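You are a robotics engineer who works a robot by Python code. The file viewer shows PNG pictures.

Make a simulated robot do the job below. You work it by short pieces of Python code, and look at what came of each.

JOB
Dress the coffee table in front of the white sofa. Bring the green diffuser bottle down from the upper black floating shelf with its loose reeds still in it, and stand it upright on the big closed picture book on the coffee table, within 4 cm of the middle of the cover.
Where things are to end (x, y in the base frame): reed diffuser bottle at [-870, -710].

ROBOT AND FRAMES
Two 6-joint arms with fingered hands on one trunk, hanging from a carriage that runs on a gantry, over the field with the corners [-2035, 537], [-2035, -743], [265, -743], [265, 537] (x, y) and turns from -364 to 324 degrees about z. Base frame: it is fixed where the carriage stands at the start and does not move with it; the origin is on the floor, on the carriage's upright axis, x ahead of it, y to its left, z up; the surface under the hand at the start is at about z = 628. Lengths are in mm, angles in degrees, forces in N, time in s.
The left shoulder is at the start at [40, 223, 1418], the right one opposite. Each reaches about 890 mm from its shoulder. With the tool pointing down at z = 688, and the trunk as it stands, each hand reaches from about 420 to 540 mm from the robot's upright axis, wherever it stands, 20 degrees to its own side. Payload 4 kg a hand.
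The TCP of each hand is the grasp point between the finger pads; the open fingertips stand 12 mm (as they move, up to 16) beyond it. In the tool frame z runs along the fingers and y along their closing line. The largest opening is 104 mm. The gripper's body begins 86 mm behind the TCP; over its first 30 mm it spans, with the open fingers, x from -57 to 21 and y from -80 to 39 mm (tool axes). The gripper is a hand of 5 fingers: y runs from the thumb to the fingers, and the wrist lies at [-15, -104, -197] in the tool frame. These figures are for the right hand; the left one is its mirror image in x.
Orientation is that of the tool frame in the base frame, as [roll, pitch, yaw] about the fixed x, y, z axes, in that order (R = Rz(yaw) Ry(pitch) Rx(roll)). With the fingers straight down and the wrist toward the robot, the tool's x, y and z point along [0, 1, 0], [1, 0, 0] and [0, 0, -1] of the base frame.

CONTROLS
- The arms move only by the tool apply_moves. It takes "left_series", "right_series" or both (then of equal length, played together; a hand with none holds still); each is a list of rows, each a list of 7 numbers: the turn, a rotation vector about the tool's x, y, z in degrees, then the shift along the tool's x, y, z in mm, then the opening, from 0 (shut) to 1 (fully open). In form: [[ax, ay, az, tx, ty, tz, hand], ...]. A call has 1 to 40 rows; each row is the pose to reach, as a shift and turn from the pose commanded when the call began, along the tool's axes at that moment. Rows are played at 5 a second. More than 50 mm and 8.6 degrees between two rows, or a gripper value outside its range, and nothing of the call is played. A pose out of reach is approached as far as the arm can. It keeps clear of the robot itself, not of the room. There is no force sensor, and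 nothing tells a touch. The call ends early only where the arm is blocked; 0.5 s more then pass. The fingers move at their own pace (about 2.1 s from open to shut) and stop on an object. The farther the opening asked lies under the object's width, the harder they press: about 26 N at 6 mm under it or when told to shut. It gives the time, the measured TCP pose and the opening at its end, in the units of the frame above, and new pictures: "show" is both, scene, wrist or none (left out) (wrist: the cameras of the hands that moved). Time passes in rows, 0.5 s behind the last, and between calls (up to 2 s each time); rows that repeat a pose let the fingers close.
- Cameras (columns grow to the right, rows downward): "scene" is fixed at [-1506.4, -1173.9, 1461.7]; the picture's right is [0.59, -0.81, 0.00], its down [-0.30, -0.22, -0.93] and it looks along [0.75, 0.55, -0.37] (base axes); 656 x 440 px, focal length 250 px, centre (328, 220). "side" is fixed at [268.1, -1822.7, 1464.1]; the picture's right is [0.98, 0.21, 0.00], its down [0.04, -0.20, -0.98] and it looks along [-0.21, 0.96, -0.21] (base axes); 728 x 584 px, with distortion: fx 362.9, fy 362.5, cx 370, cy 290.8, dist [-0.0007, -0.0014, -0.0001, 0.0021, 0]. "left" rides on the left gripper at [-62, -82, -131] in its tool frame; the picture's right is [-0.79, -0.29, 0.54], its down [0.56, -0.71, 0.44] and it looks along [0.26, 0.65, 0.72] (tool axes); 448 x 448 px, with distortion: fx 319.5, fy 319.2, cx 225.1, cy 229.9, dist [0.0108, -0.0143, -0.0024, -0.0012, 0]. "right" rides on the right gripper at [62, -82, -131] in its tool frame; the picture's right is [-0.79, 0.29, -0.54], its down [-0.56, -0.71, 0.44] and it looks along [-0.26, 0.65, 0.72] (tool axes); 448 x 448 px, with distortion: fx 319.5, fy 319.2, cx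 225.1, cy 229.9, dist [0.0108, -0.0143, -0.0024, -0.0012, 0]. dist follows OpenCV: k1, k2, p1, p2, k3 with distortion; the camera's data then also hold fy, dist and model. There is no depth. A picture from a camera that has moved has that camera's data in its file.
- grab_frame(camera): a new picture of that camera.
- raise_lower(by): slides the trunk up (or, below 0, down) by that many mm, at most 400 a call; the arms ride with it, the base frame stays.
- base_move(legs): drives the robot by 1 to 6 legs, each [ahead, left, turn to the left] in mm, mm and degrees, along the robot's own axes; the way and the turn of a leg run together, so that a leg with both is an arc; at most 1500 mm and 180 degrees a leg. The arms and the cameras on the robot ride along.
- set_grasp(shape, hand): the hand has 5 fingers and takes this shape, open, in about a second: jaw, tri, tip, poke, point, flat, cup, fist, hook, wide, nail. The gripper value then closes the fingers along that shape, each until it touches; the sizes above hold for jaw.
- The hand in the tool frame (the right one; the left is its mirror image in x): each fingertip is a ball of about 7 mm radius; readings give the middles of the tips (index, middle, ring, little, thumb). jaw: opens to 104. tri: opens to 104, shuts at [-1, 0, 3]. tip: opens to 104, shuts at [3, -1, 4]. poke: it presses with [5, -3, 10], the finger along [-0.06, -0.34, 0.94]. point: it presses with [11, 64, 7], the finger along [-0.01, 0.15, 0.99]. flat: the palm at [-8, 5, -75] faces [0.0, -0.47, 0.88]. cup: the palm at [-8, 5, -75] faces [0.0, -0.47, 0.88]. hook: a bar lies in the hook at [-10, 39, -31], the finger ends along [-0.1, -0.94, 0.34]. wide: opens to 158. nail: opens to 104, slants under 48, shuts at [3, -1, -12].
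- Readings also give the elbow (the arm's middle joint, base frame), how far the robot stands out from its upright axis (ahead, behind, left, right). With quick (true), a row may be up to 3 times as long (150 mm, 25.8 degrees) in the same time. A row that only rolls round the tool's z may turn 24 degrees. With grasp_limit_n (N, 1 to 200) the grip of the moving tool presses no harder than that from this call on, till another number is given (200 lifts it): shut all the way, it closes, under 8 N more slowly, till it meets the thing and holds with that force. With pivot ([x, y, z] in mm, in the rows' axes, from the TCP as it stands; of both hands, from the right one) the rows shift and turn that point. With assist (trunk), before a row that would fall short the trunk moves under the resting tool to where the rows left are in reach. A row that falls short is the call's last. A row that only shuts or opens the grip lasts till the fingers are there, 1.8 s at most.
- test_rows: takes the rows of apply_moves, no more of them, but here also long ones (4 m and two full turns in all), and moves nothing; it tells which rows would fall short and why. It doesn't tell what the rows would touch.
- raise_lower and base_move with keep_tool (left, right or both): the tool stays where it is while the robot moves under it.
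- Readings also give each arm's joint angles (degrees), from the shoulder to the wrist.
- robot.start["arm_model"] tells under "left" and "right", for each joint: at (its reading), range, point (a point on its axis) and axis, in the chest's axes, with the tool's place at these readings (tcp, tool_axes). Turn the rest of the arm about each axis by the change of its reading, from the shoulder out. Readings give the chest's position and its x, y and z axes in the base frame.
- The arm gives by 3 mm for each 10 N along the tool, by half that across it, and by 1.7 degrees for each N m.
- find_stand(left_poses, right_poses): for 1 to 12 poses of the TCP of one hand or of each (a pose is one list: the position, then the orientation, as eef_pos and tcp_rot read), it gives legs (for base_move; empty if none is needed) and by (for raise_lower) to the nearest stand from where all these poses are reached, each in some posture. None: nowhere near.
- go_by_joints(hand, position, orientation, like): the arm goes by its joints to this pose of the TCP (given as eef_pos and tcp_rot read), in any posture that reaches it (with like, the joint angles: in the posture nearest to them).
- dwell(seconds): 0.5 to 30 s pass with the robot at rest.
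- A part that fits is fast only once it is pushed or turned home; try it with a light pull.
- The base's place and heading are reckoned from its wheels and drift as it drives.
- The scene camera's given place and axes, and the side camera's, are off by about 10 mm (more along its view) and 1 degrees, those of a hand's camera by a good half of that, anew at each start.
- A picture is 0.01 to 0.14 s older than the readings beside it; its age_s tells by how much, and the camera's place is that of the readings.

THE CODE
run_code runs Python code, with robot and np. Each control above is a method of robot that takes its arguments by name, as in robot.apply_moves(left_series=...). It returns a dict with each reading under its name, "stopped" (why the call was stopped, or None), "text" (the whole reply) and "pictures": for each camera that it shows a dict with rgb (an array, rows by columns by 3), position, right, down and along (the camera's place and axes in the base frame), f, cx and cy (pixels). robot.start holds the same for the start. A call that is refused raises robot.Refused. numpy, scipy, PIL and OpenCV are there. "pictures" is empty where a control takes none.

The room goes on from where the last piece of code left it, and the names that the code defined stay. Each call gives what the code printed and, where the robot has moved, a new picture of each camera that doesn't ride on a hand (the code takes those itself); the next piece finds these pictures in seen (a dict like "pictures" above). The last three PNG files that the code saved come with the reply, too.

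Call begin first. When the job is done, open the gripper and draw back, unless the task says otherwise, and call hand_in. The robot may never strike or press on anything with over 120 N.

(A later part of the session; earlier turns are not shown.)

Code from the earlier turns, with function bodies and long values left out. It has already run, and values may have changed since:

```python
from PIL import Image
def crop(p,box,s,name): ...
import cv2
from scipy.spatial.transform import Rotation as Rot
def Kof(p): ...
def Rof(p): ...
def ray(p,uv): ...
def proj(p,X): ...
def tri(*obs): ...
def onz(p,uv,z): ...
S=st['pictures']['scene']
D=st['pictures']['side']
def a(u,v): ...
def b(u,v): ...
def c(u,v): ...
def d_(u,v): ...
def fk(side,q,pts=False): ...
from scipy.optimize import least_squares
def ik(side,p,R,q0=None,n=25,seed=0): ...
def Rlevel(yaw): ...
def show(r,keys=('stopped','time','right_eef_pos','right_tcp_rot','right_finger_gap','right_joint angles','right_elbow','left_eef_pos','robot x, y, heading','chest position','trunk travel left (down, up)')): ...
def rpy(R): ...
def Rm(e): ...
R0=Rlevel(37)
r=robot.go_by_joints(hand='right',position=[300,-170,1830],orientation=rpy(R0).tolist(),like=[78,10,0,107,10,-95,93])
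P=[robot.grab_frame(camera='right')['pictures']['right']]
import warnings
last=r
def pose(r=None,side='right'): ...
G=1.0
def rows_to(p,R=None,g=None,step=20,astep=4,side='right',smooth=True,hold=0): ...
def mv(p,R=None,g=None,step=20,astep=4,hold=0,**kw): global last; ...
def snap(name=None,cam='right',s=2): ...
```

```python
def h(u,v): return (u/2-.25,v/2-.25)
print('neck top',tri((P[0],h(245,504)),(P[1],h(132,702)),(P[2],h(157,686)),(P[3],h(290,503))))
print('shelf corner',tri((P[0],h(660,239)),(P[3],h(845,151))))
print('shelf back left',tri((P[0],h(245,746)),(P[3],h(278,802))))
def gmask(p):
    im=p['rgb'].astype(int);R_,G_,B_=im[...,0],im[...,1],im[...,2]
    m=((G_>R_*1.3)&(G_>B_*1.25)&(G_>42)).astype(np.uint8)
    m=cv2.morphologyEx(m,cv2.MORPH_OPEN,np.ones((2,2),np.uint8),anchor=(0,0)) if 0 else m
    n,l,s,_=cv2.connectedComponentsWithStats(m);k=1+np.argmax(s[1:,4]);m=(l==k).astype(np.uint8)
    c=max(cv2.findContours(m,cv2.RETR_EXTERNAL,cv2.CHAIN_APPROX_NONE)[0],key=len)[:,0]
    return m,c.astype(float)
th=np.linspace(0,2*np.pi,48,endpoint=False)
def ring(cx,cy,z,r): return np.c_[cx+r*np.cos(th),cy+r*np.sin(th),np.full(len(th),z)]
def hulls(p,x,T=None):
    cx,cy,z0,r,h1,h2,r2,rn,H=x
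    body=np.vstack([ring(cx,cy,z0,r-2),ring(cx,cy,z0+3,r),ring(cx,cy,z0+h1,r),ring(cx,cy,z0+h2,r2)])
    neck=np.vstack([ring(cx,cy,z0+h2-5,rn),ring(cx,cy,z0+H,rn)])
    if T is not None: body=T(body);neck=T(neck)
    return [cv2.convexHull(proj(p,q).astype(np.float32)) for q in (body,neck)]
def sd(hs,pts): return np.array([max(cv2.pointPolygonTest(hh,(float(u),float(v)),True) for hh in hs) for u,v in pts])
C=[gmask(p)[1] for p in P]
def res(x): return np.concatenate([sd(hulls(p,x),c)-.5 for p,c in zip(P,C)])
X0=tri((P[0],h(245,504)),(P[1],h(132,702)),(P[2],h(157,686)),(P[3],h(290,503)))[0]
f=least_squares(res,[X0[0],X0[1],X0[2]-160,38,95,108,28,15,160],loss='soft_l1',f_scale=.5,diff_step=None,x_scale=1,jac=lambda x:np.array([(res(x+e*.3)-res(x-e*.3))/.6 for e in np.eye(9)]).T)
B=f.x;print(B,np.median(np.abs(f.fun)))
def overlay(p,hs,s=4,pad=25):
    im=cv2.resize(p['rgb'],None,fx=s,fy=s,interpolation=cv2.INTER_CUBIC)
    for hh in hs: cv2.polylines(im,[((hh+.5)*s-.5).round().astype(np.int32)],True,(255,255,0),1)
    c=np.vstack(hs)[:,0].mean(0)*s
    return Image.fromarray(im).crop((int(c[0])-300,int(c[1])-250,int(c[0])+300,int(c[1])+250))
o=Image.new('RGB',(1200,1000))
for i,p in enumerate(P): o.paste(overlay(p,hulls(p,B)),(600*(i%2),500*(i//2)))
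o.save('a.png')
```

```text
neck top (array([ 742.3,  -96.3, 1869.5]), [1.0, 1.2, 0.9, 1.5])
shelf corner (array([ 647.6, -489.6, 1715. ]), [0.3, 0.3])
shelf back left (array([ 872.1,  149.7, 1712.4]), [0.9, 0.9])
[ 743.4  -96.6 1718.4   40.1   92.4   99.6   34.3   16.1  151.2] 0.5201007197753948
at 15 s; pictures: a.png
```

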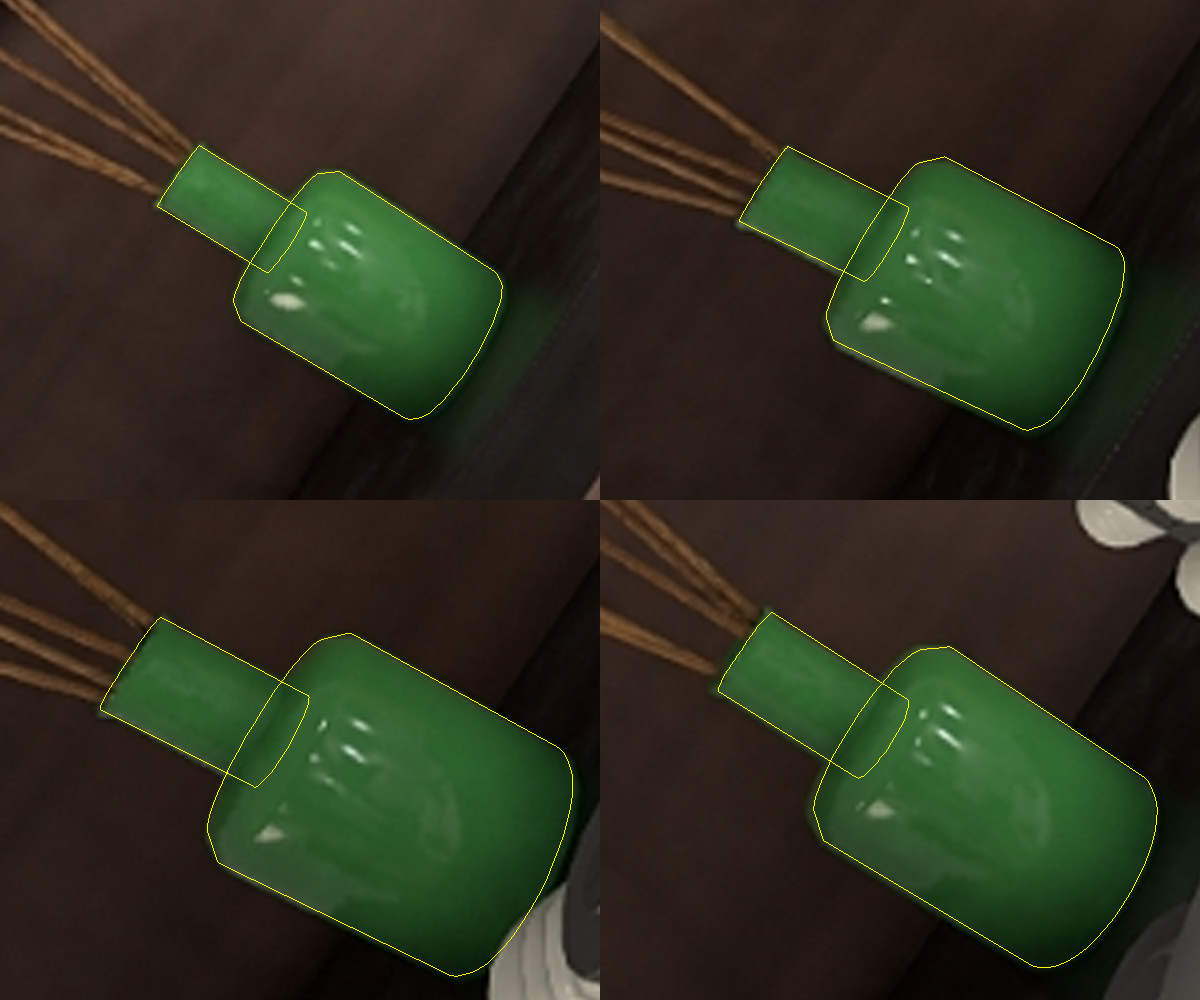

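```python
bot=np.array([B[0],B[1],1716.])
pre=bot-R0[:,2]*190;pre[2]=1830
mv(pre-[280,0,0],R0,step=30,hold=1)
last=robot.base_move(legs=[[280,0,0]]);show(last)
p=snap();P.append(p)
T_,R_=pose()
tips=np.array(last['right_fingertips'])@R_.T+T_
uv=proj(p,tips);print(uv)
s=3;im=cv2.resize(p['rgb'],None,fx=s,fy=s,interpolation=cv2.INTER_CUBIC)
for X,q in zip(tips,uv):
    d=np.linalg.norm(X-p['position']);cv2.circle(im,tuple(((q+.5)*s).astype(int).tolist()),int(7/d*320*s),(255,0,0),1)
for hh in hulls(p,B): cv2.polylines(im,[((hh+.5)*s-.5).round().astype(np.int32)],True,(255,255,0),1)
Image.fromarray(im).save('a.png')
```

```text
-> None [311.6, -210.4, 1830.7] gap 103.7 up [0.003, -0.004, 1.0] [79.6, 16.9, 0.0, 102.2, 16.7, -91.5, 93.8]
stopped None
time 18.8
right_eef_pos [594.6, -211.6, 1831.0]
right_tcp_rot [-82.5, -89.7, -60.5]
right_finger_gap 103.7
right_joint angles [79.6, 16.9, 0.0, 102.2, 16.7, -91.4, 93.7]
right_elbow [352.2, -196.6, 1504.7]
left_eef_pos [354.1, 693.4, 1832.9]
robot x, y, heading [-17.2, 130.4, -0.1]
chest position [-17.3, 129.5, 1533.1]
trunk travel left (down, up) [-785.0, 15.0]
[[237.1 207.3]
 [261.2 226. ]
 [289.6 242.3]
 [336.8 255.7]
 [183.7 417.9]]
at 19 s; pictures: scene, side, a.png
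```

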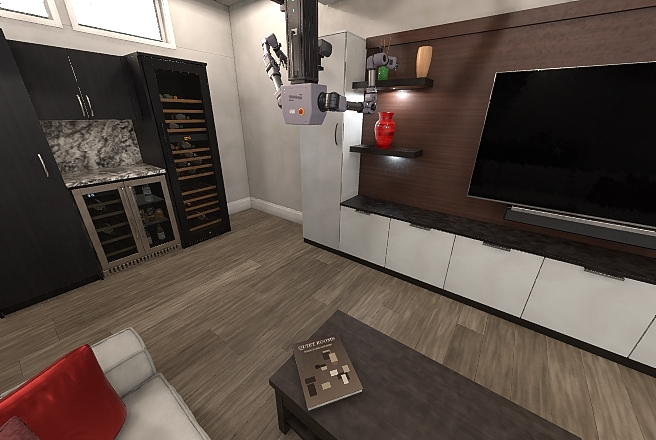

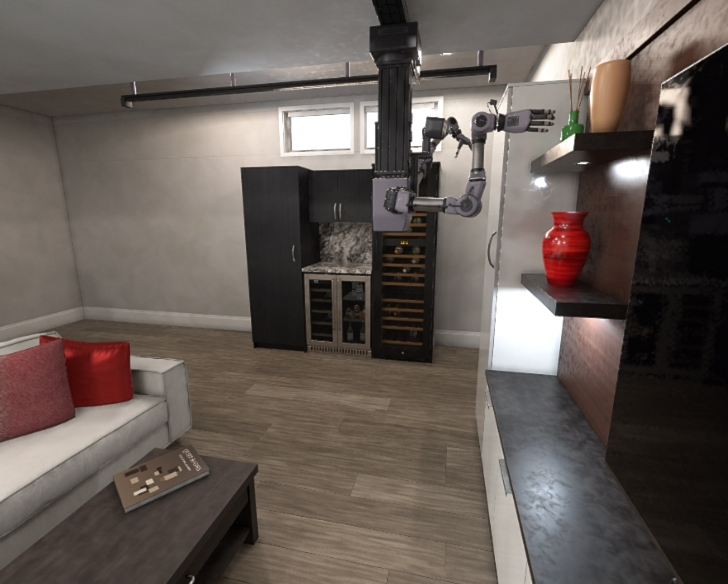

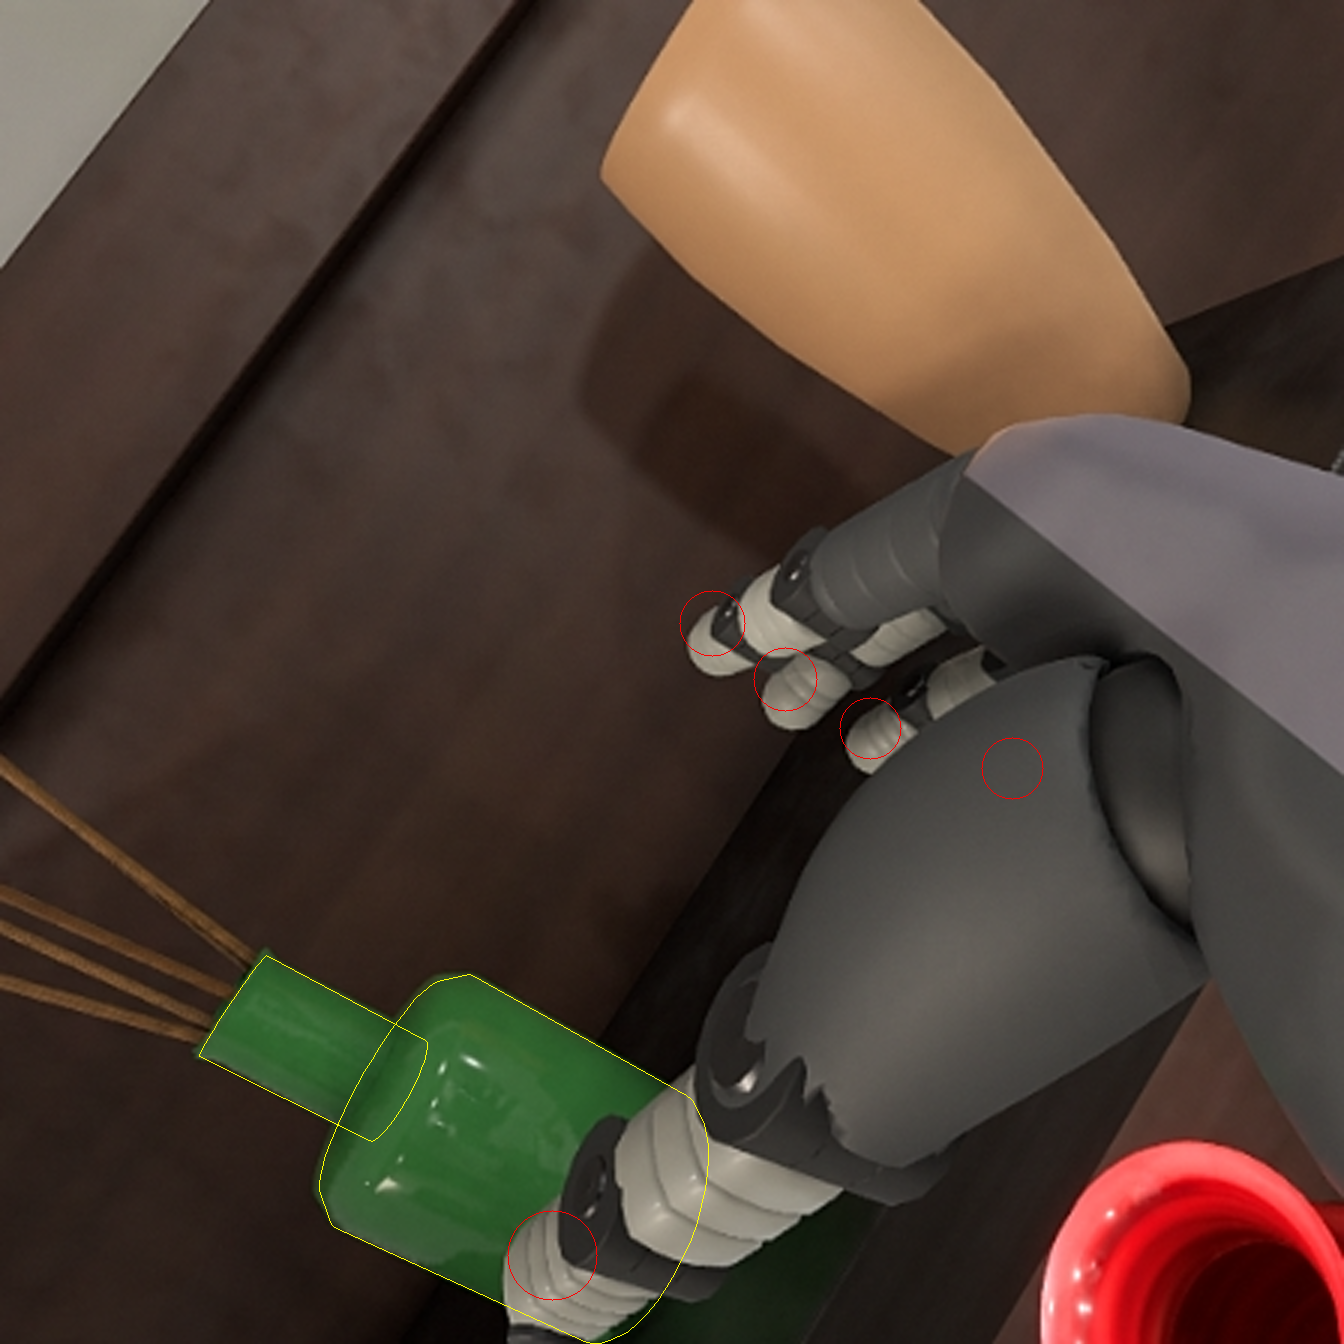

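```python
def look(name,Bx=None,s=2,T=None):
    p=snap();im=cv2.resize(p['rgb'],None,fx=s,fy=s,interpolation=cv2.INTER_CUBIC)
    if Bx is not None:
        for hh in hulls(p,Bx,T): cv2.polylines(im,[((hh+.5)*s-.5).round().astype(np.int32)],True,(255,255,0),1)
    Image.fromarray(im).save(name);return p
ax=np.array([B[0],B[1],1794.])+R0[:,1]*2.4
mv(ax-R0[:,2]*70+[0,0,4],R0,step=15,hold=2)
P.append(look('a.png',B))
crop(snap(cam='side'),(470,60,650,200),6,'b.png')
```

```text
-> None [687.6, -140.4, 1798.1] gap 103.7 up [0.003, -0.005, 1.0] [78.1, 2.7, 0.0, 88.1, 2.8, -76.4, 90.1]
at 23 s; pictures: scene, side, a.png, b.png
```

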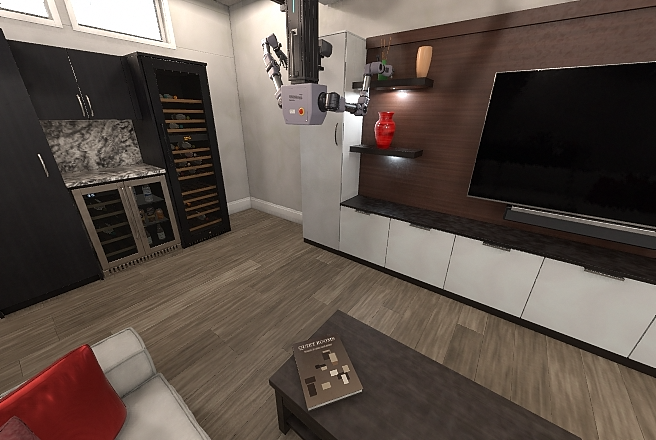

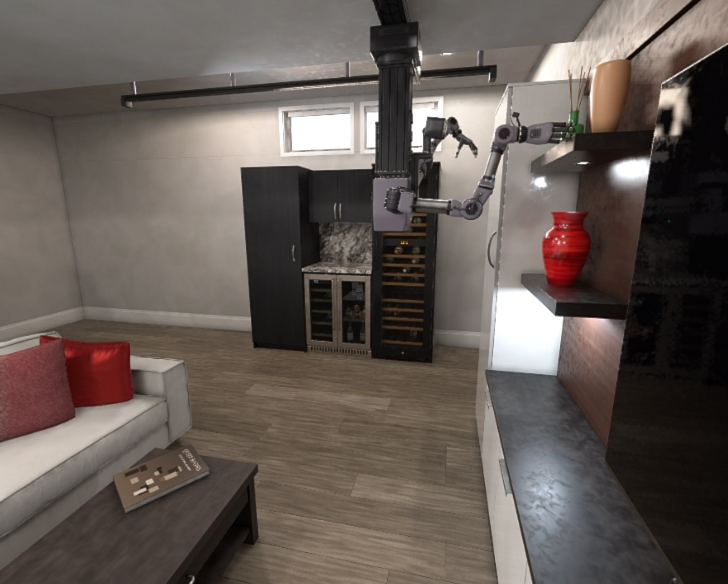

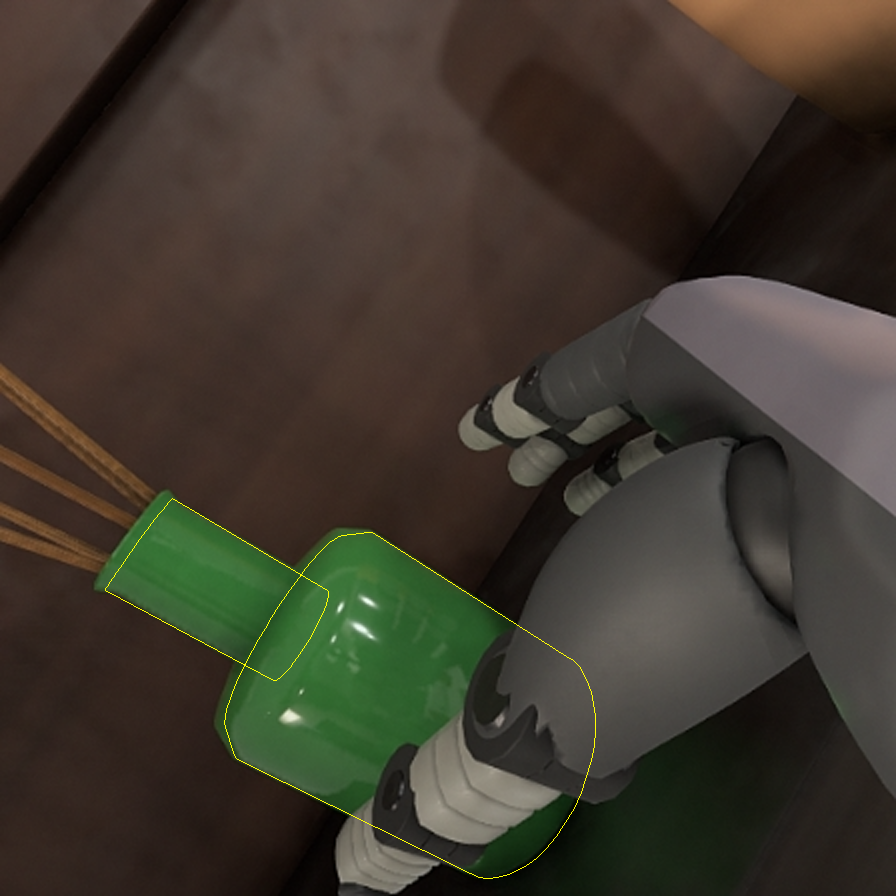

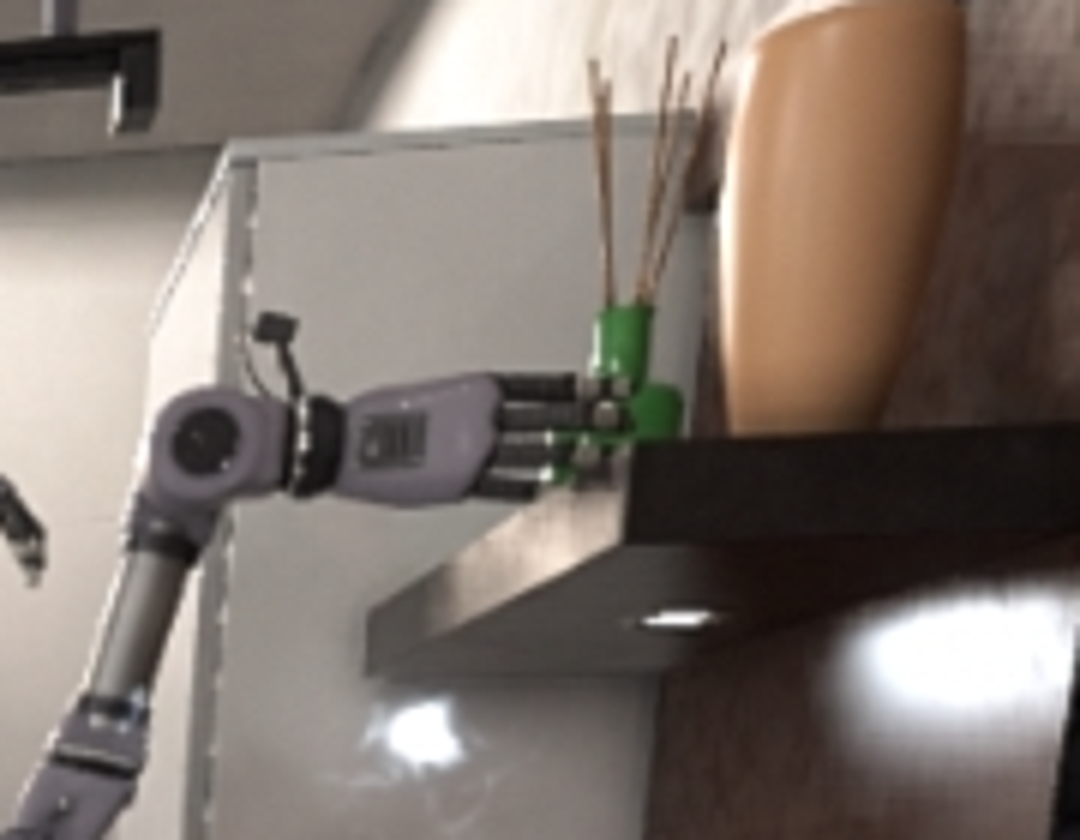

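```python
def corr(p,e):
    Rc=Rof(p);q=dict(p);q['position']=p['position']+Rc@e[:3];Rn=Rc@Rot.from_rotvec(np.radians(e[3:])).as_matrix()
    q['right'],q['down'],q['along']=Rn.T;return q
tipuv=np.array([[718,645],[792,699],[876,746]])/3-.33
C=[gmask(p)[1] for p in P]
# drop outline points on the thumb and picture border
def keep(c,i):
    if i<4: return c[::2]
    u,v=c.T*2
    k=((u-330)*(-.72)+(v-830)*(-.7)>25)&(v<880)
    return c[k][::2]
C=[keep(c,i) for i,c in enumerate(C)]
def res2(y):
    x,e=y[:9],y[9:]
    out=[sd(hulls(corr(p,e),x),c)-.3 for p,c in zip(P,C)]
    out=[np.sign(o)*np.sqrt(2*(np.sqrt(1+(o/.7)**2)-1))*.3 for o in out]
    out.append((proj(corr(P[4],e),tips[:3])-tipuv).ravel()/1.5)
    out.append(e/np.array([4,4,5,.5,.5,.5]));return np.concatenate(out)
stp=np.r_[np.full(12,.3),np.full(3,.05)]
f=least_squares(res2,np.r_[B,np.zeros(6)],jac=lambda y:np.array([(res2(y+e*s_)-res2(y-e*s_))/(2*s_) for e,s_ in zip(np.eye(15),stp)]).T,max_nfev=25)
B2=f.x[:9];E=f.x[9:];print(B2,E.round(2).tolist(),f.cost)
T_,R_=pose();print('bottle base in tool',R_.T@(B2[:3]-T_))
print('shelf corner',tri((corr(P[0],E),h(660,239)),(corr(P[3],E),h(845,151))))
o=Image.new('RGB',(1200,1000))
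for i,p in enumerate([P[0],P[3],P[4],P[5]]): o.paste(overlay(p,hulls(corr(p,E),B2),s=4 if i<2 else 2),(600*(i%2),500*(i//2)))
o.save('a.png')
```

```text
[ 744.1  -99.5 1726.1   40.    90.1   98.3   35.    15.9  150.9] [0.15, -3.42, -0.6, 0.27, -0.43, 0.29] 43.06798716978773
bottle base in tool [-72.    1.6  69.7]
shelf corner (array([ 647.8, -491.2, 1719.9]), [0.4, 0.4])
at 23 s; pictures: a.png
```

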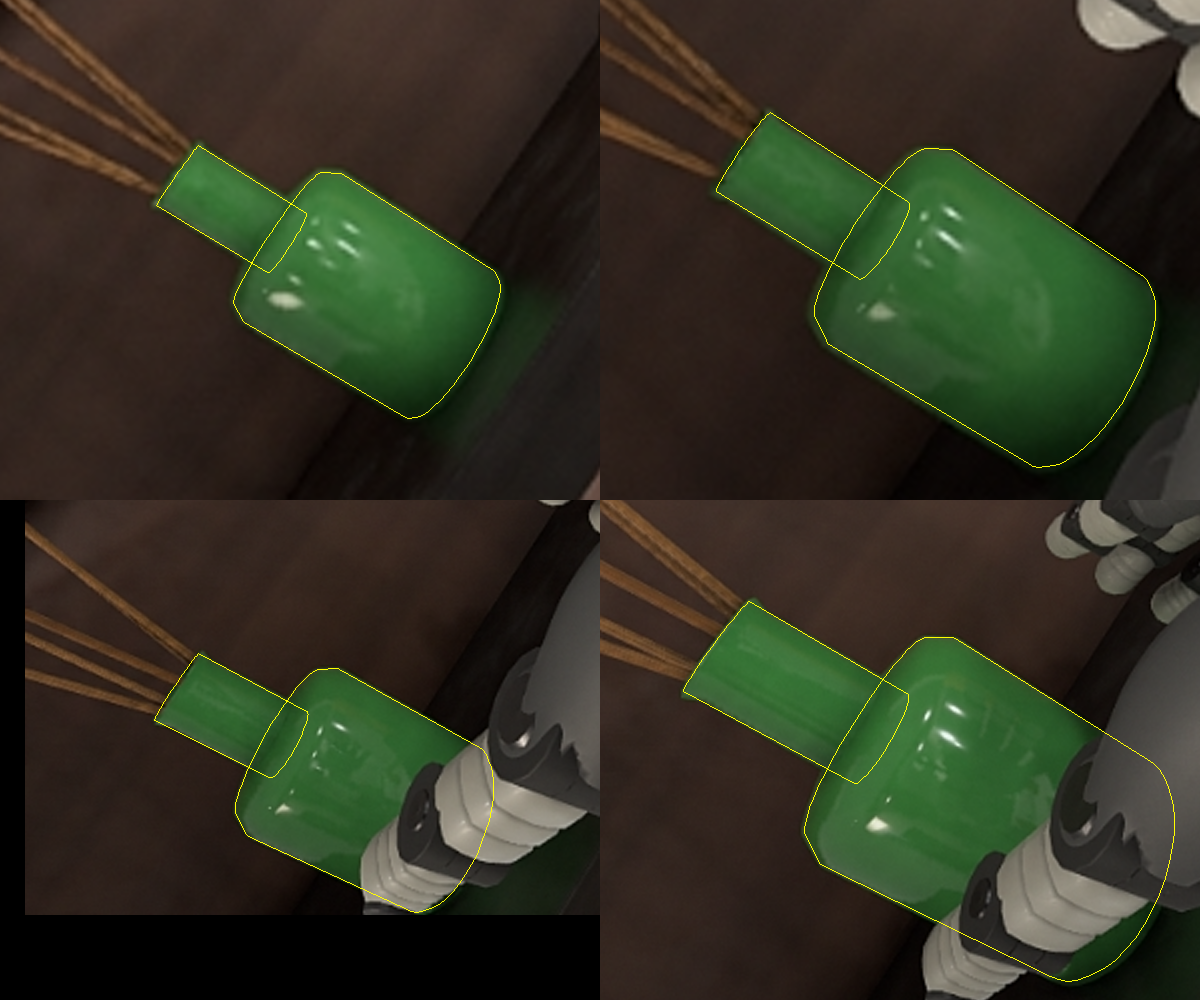

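```python
def look(name,Bx=None,s=2,T=None):
    p=snap();im=cv2.resize(p['rgb'],None,fx=s,fy=s,interpolation=cv2.INTER_CUBIC)
    if Bx is not None:
        for hh in hulls(corr(p,E),Bx,T): cv2.polylines(im,[((hh+.5)*s-.5).round().astype(np.int32)],True,(255,255,0),1)
    Image.fromarray(im).save(name);return p
ax=np.array([B2[0],B2[1],1796.5])
mv(ax+R0[:,2]*7,R0,step=9,hold=2)
P.append(look('a.png',B2))
crop(snap(cam='side'),(470,60,650,200),6,'b.png')
```

```text
-> None [749.2, -95.7, 1795.7] gap 103.7 up [-0.001, 0.003, 1.0] [82.2, -3.3, 0.0, 71.7, -3.6, -63.8, 90.9]
at 26 s; pictures: scene, side, a.png, b.png
```

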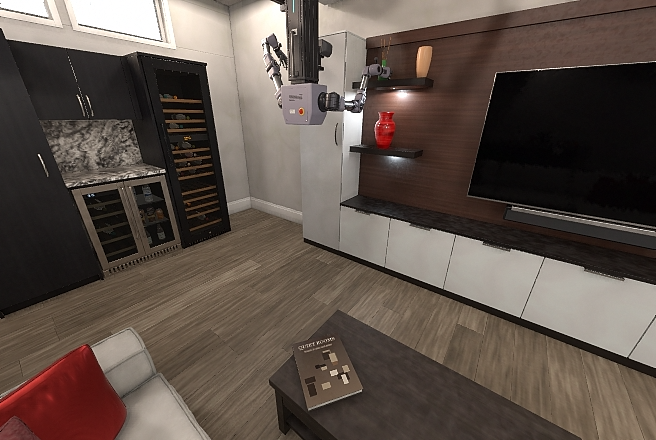

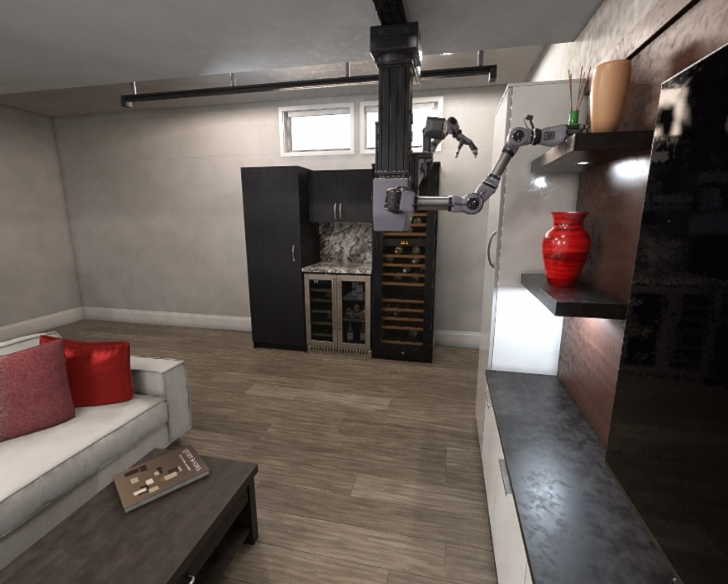

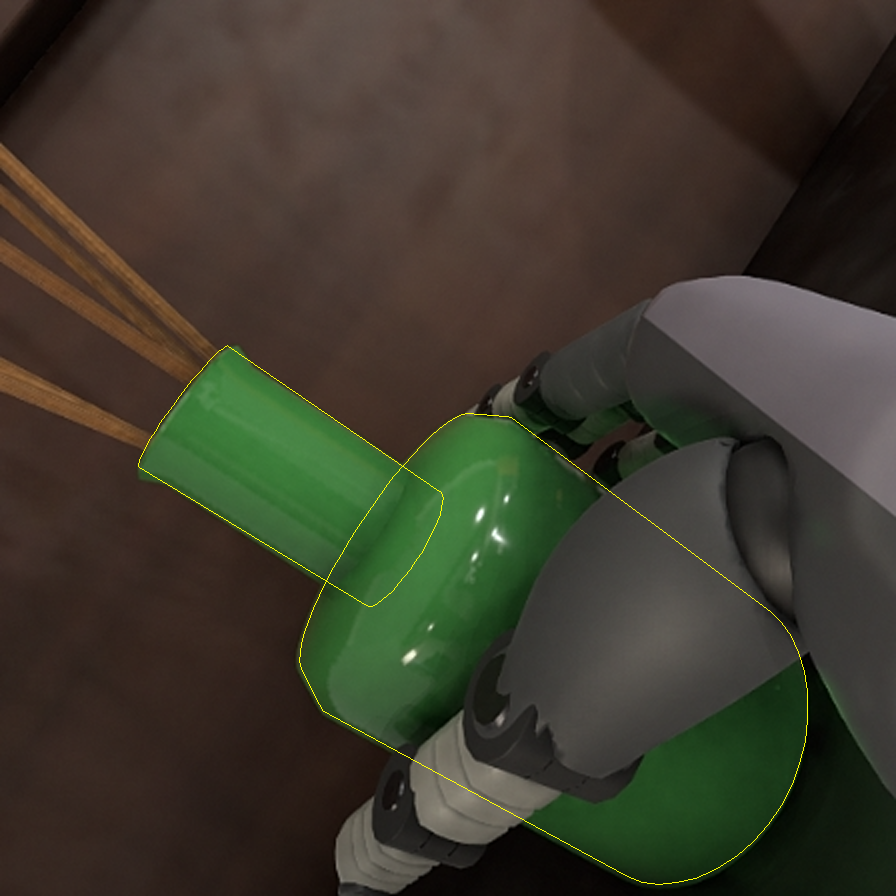

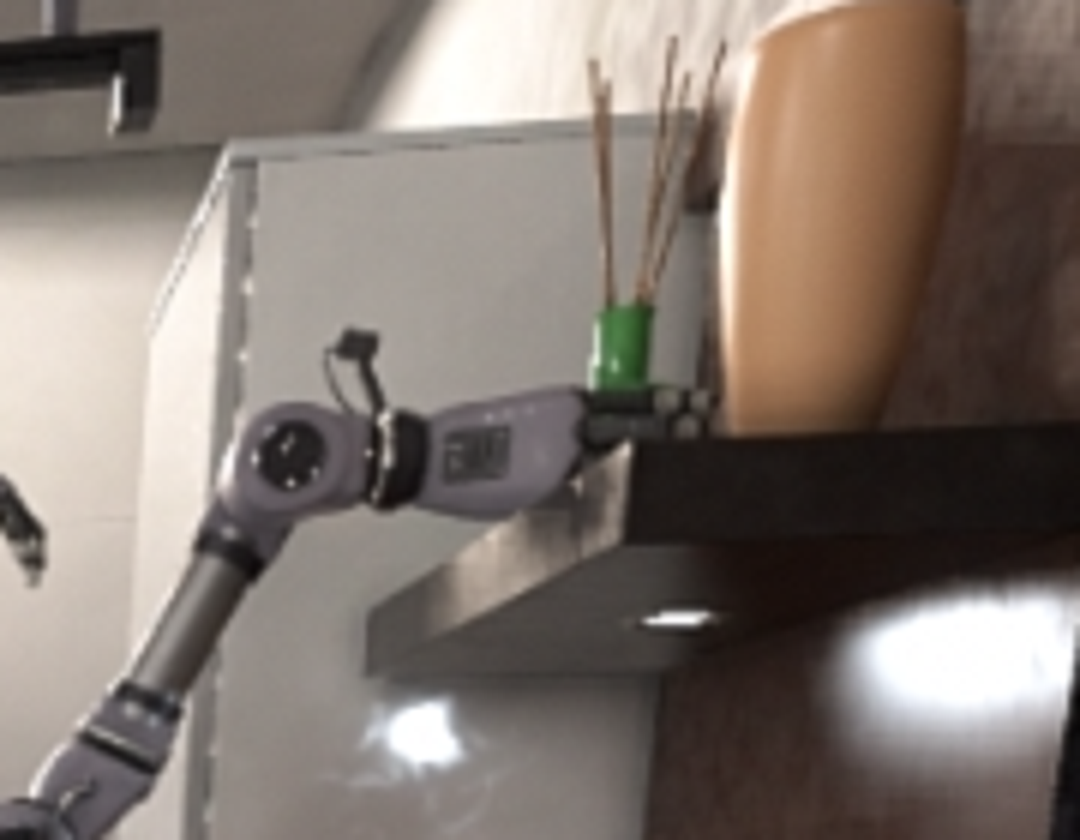

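```python
rows=[[0,0,0,0,0,0,g] for g in (.93,.88,.84,.80,.76,.72,.68,.62,.62,.62)]
last=robot.apply_moves(right_series=rows);G=.62;show(last);print(last['right_fingertips'])
grasp_pose=pose()
P.append(look('a.png',B2))
```

```text
stopped None
time 28.7
right_eef_pos [749.3, -95.8, 1795.6]
right_tcp_rot [114.7, -89.6, 102.3]
right_finger_gap 80.1
right_joint angles [82.2, -3.3, 0.0, 71.6, -3.5, -63.7, 90.6]
right_elbow [365.7, -75.4, 1513.8]
left_eef_pos [354.1, 693.5, 1832.6]
robot x, y, heading [-16.9, 130.4, -0.1]
chest position [-17.6, 129.4, 1533.1]
trunk travel left (down, up) [-785.0, 15.0]
[[10.0, 45.4, 5.1], [-10.1, 46.5, 3.7], [-30.5, 46.1, -0.7], [-53.4, 45.7, -14.3], [0.4, -44.1, 4.3]]
at 29 s; pictures: scene, side, a.png
```

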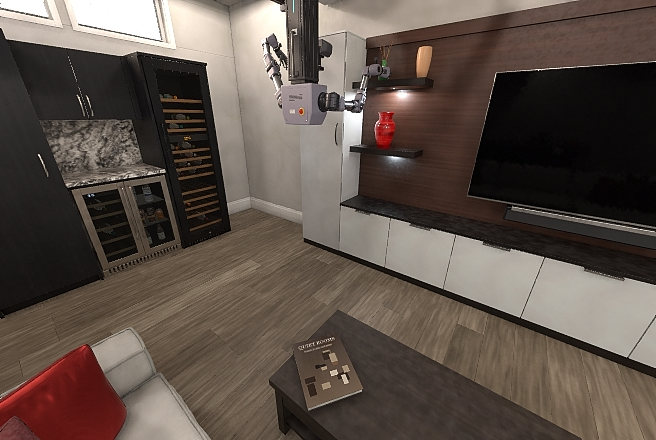

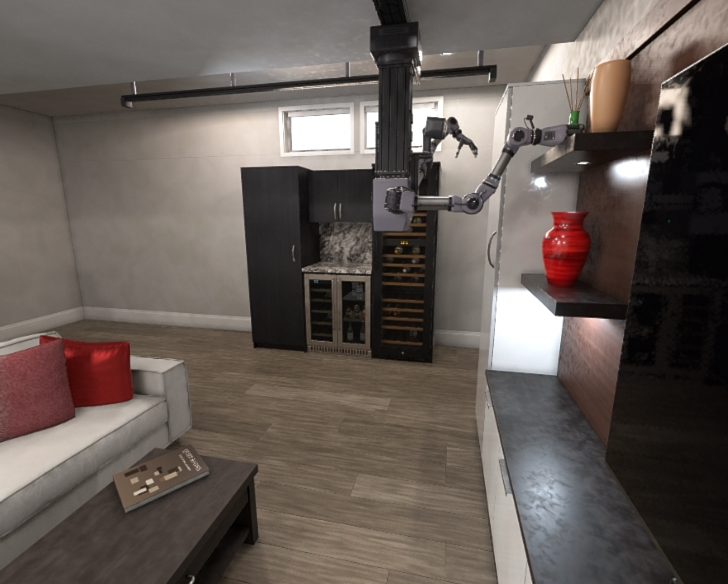

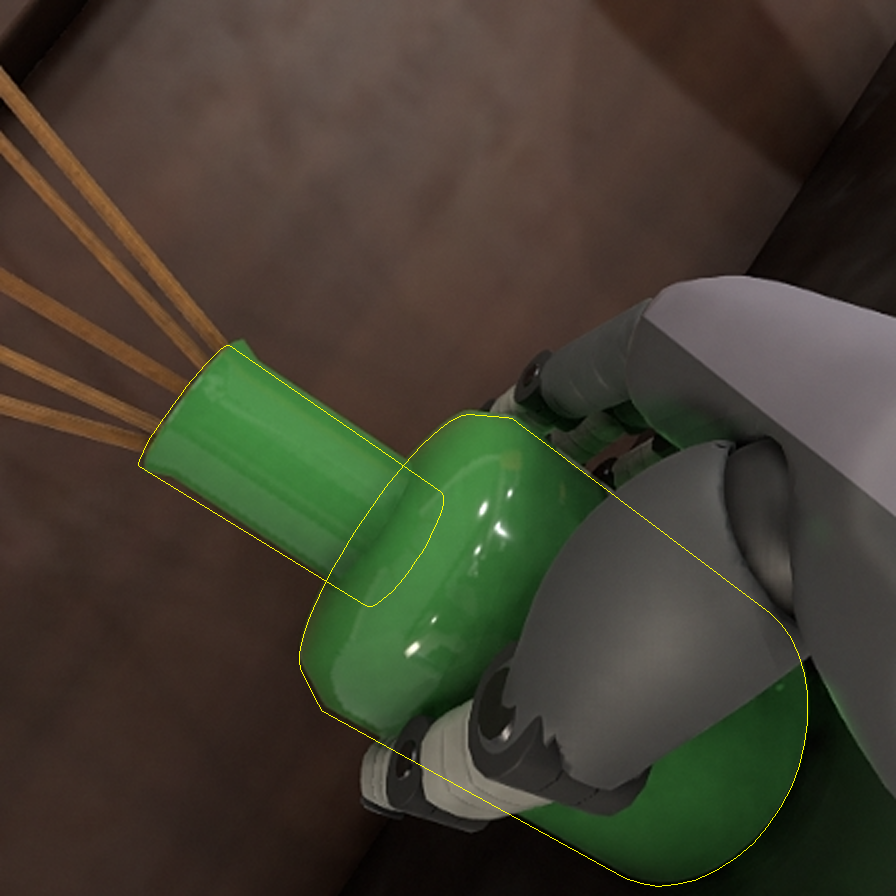

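```python
gp,gR=grasp_pose
def held(X):
    T_,R_=pose();return (X-gp)@gR@R_.T+T_
mv(gp+[0,0,30],R0,step=5,hold=3)
P.append(look('a.png',B2,T=held));print(last['right_fingertips'])
crop(snap(cam='side'),(470,40,650,200),6,'b.png')
```

```text
-> None [748.2, -94.2, 1824.7] gap 80.4 up [0.0, 0.003, 1.0] [86.9, -3.2, 0.0, 67.0, -3.5, -63.9, 91.2]
[[10.0, 45.4, 5.1], [-10.1, 46.5, 3.7], [-29.3, 47.0, -0.2], [-53.4, 45.7, -14.3], [0.6, -42.9, 4.2]]
at 32 s; pictures: scene, side, a.png, b.png
```

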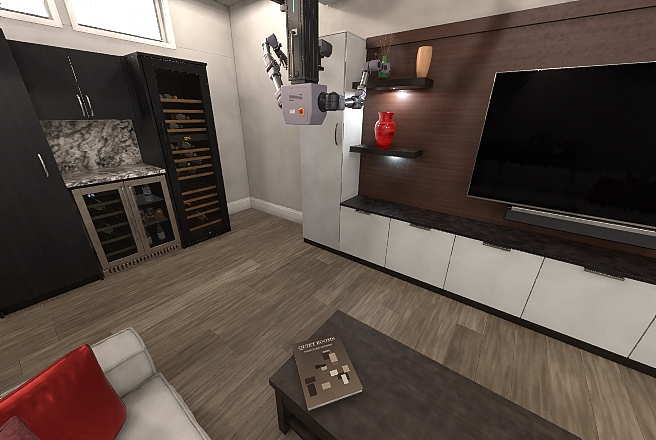

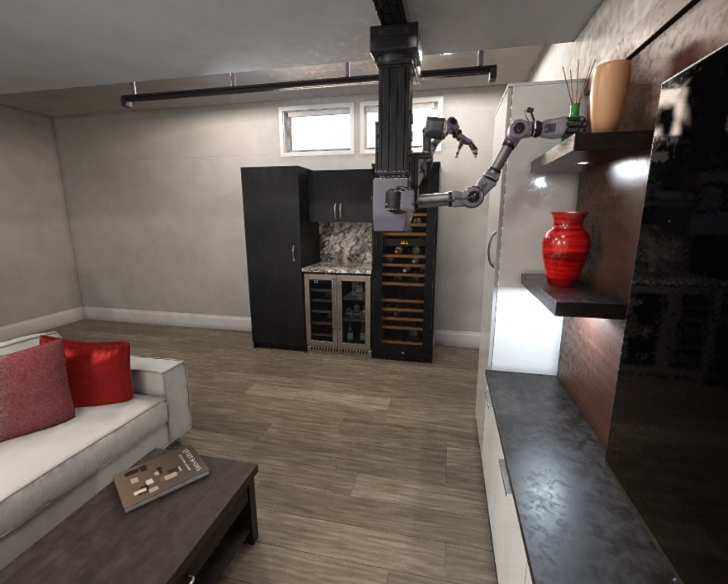

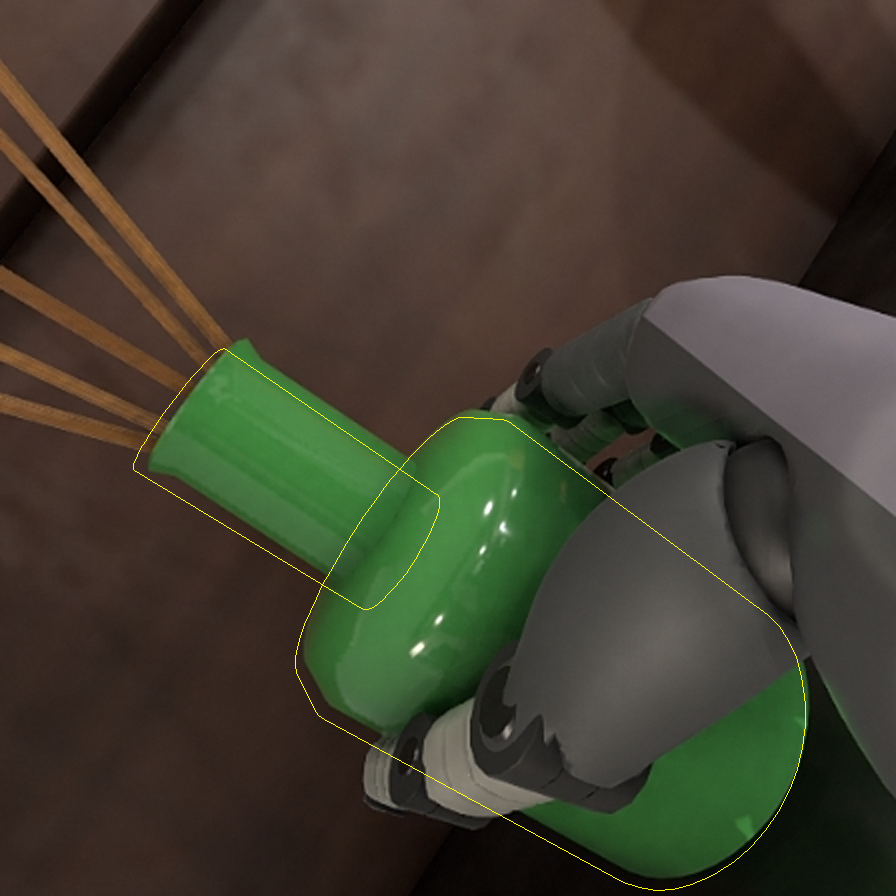

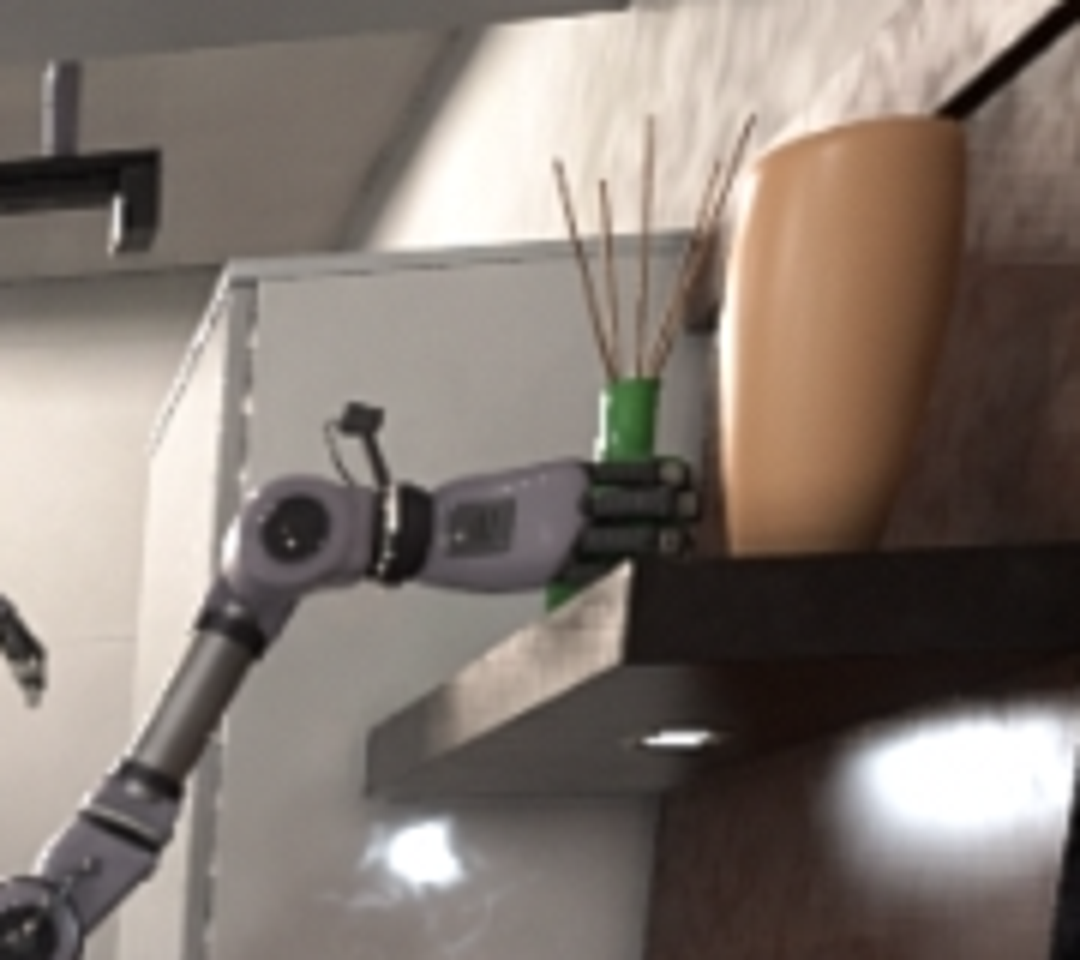

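```python
mv([640,-125,1830],R0,step=10,hold=1)
look('a.png',B2,T=held)
last=robot.base_move(legs=[[-350,0,0]]);show(last);print(last['right_fingertips'])
P.append(look('b.png',B2,T=held))
crop(snap(cam='side'),(400,40,650,200),5,'c.png')
```

```text
-> None [641.2, -124.7, 1830.0] gap 81.1 up [0.002, -0.003, 1.0] [81.3, 0.7, 0.0, 94.1, 0.9, -85.6, 90.2]
stopped None
time 38.7
right_eef_pos [294.2, -124.4, 1831.3]
right_tcp_rot [-68.6, -89.8, -74.1]
right_finger_gap 81.2
right_joint angles [81.4, 0.7, 0.0, 94.2, 1.0, -85.7, 90.2]
right_elbow [22.5, -98.3, 1510.4]
left_eef_pos [7.1, 694.6, 1831.3]
robot x, y, heading [-365.9, 130.6, 0.0]
chest position [-365.2, 129.9, 1532.4]
trunk travel left (down, up) [-785.0, 15.0]
[[10.0, 45.4, 5.1], [-10.6, 46.6, 4.2], [-29.3, 47.0, -0.2], [-52.9, 46.9, -14.5], [0.6, -42.9, 4.2]]
at 39 s; pictures: scene, side, a.png, b.png, c.png
```

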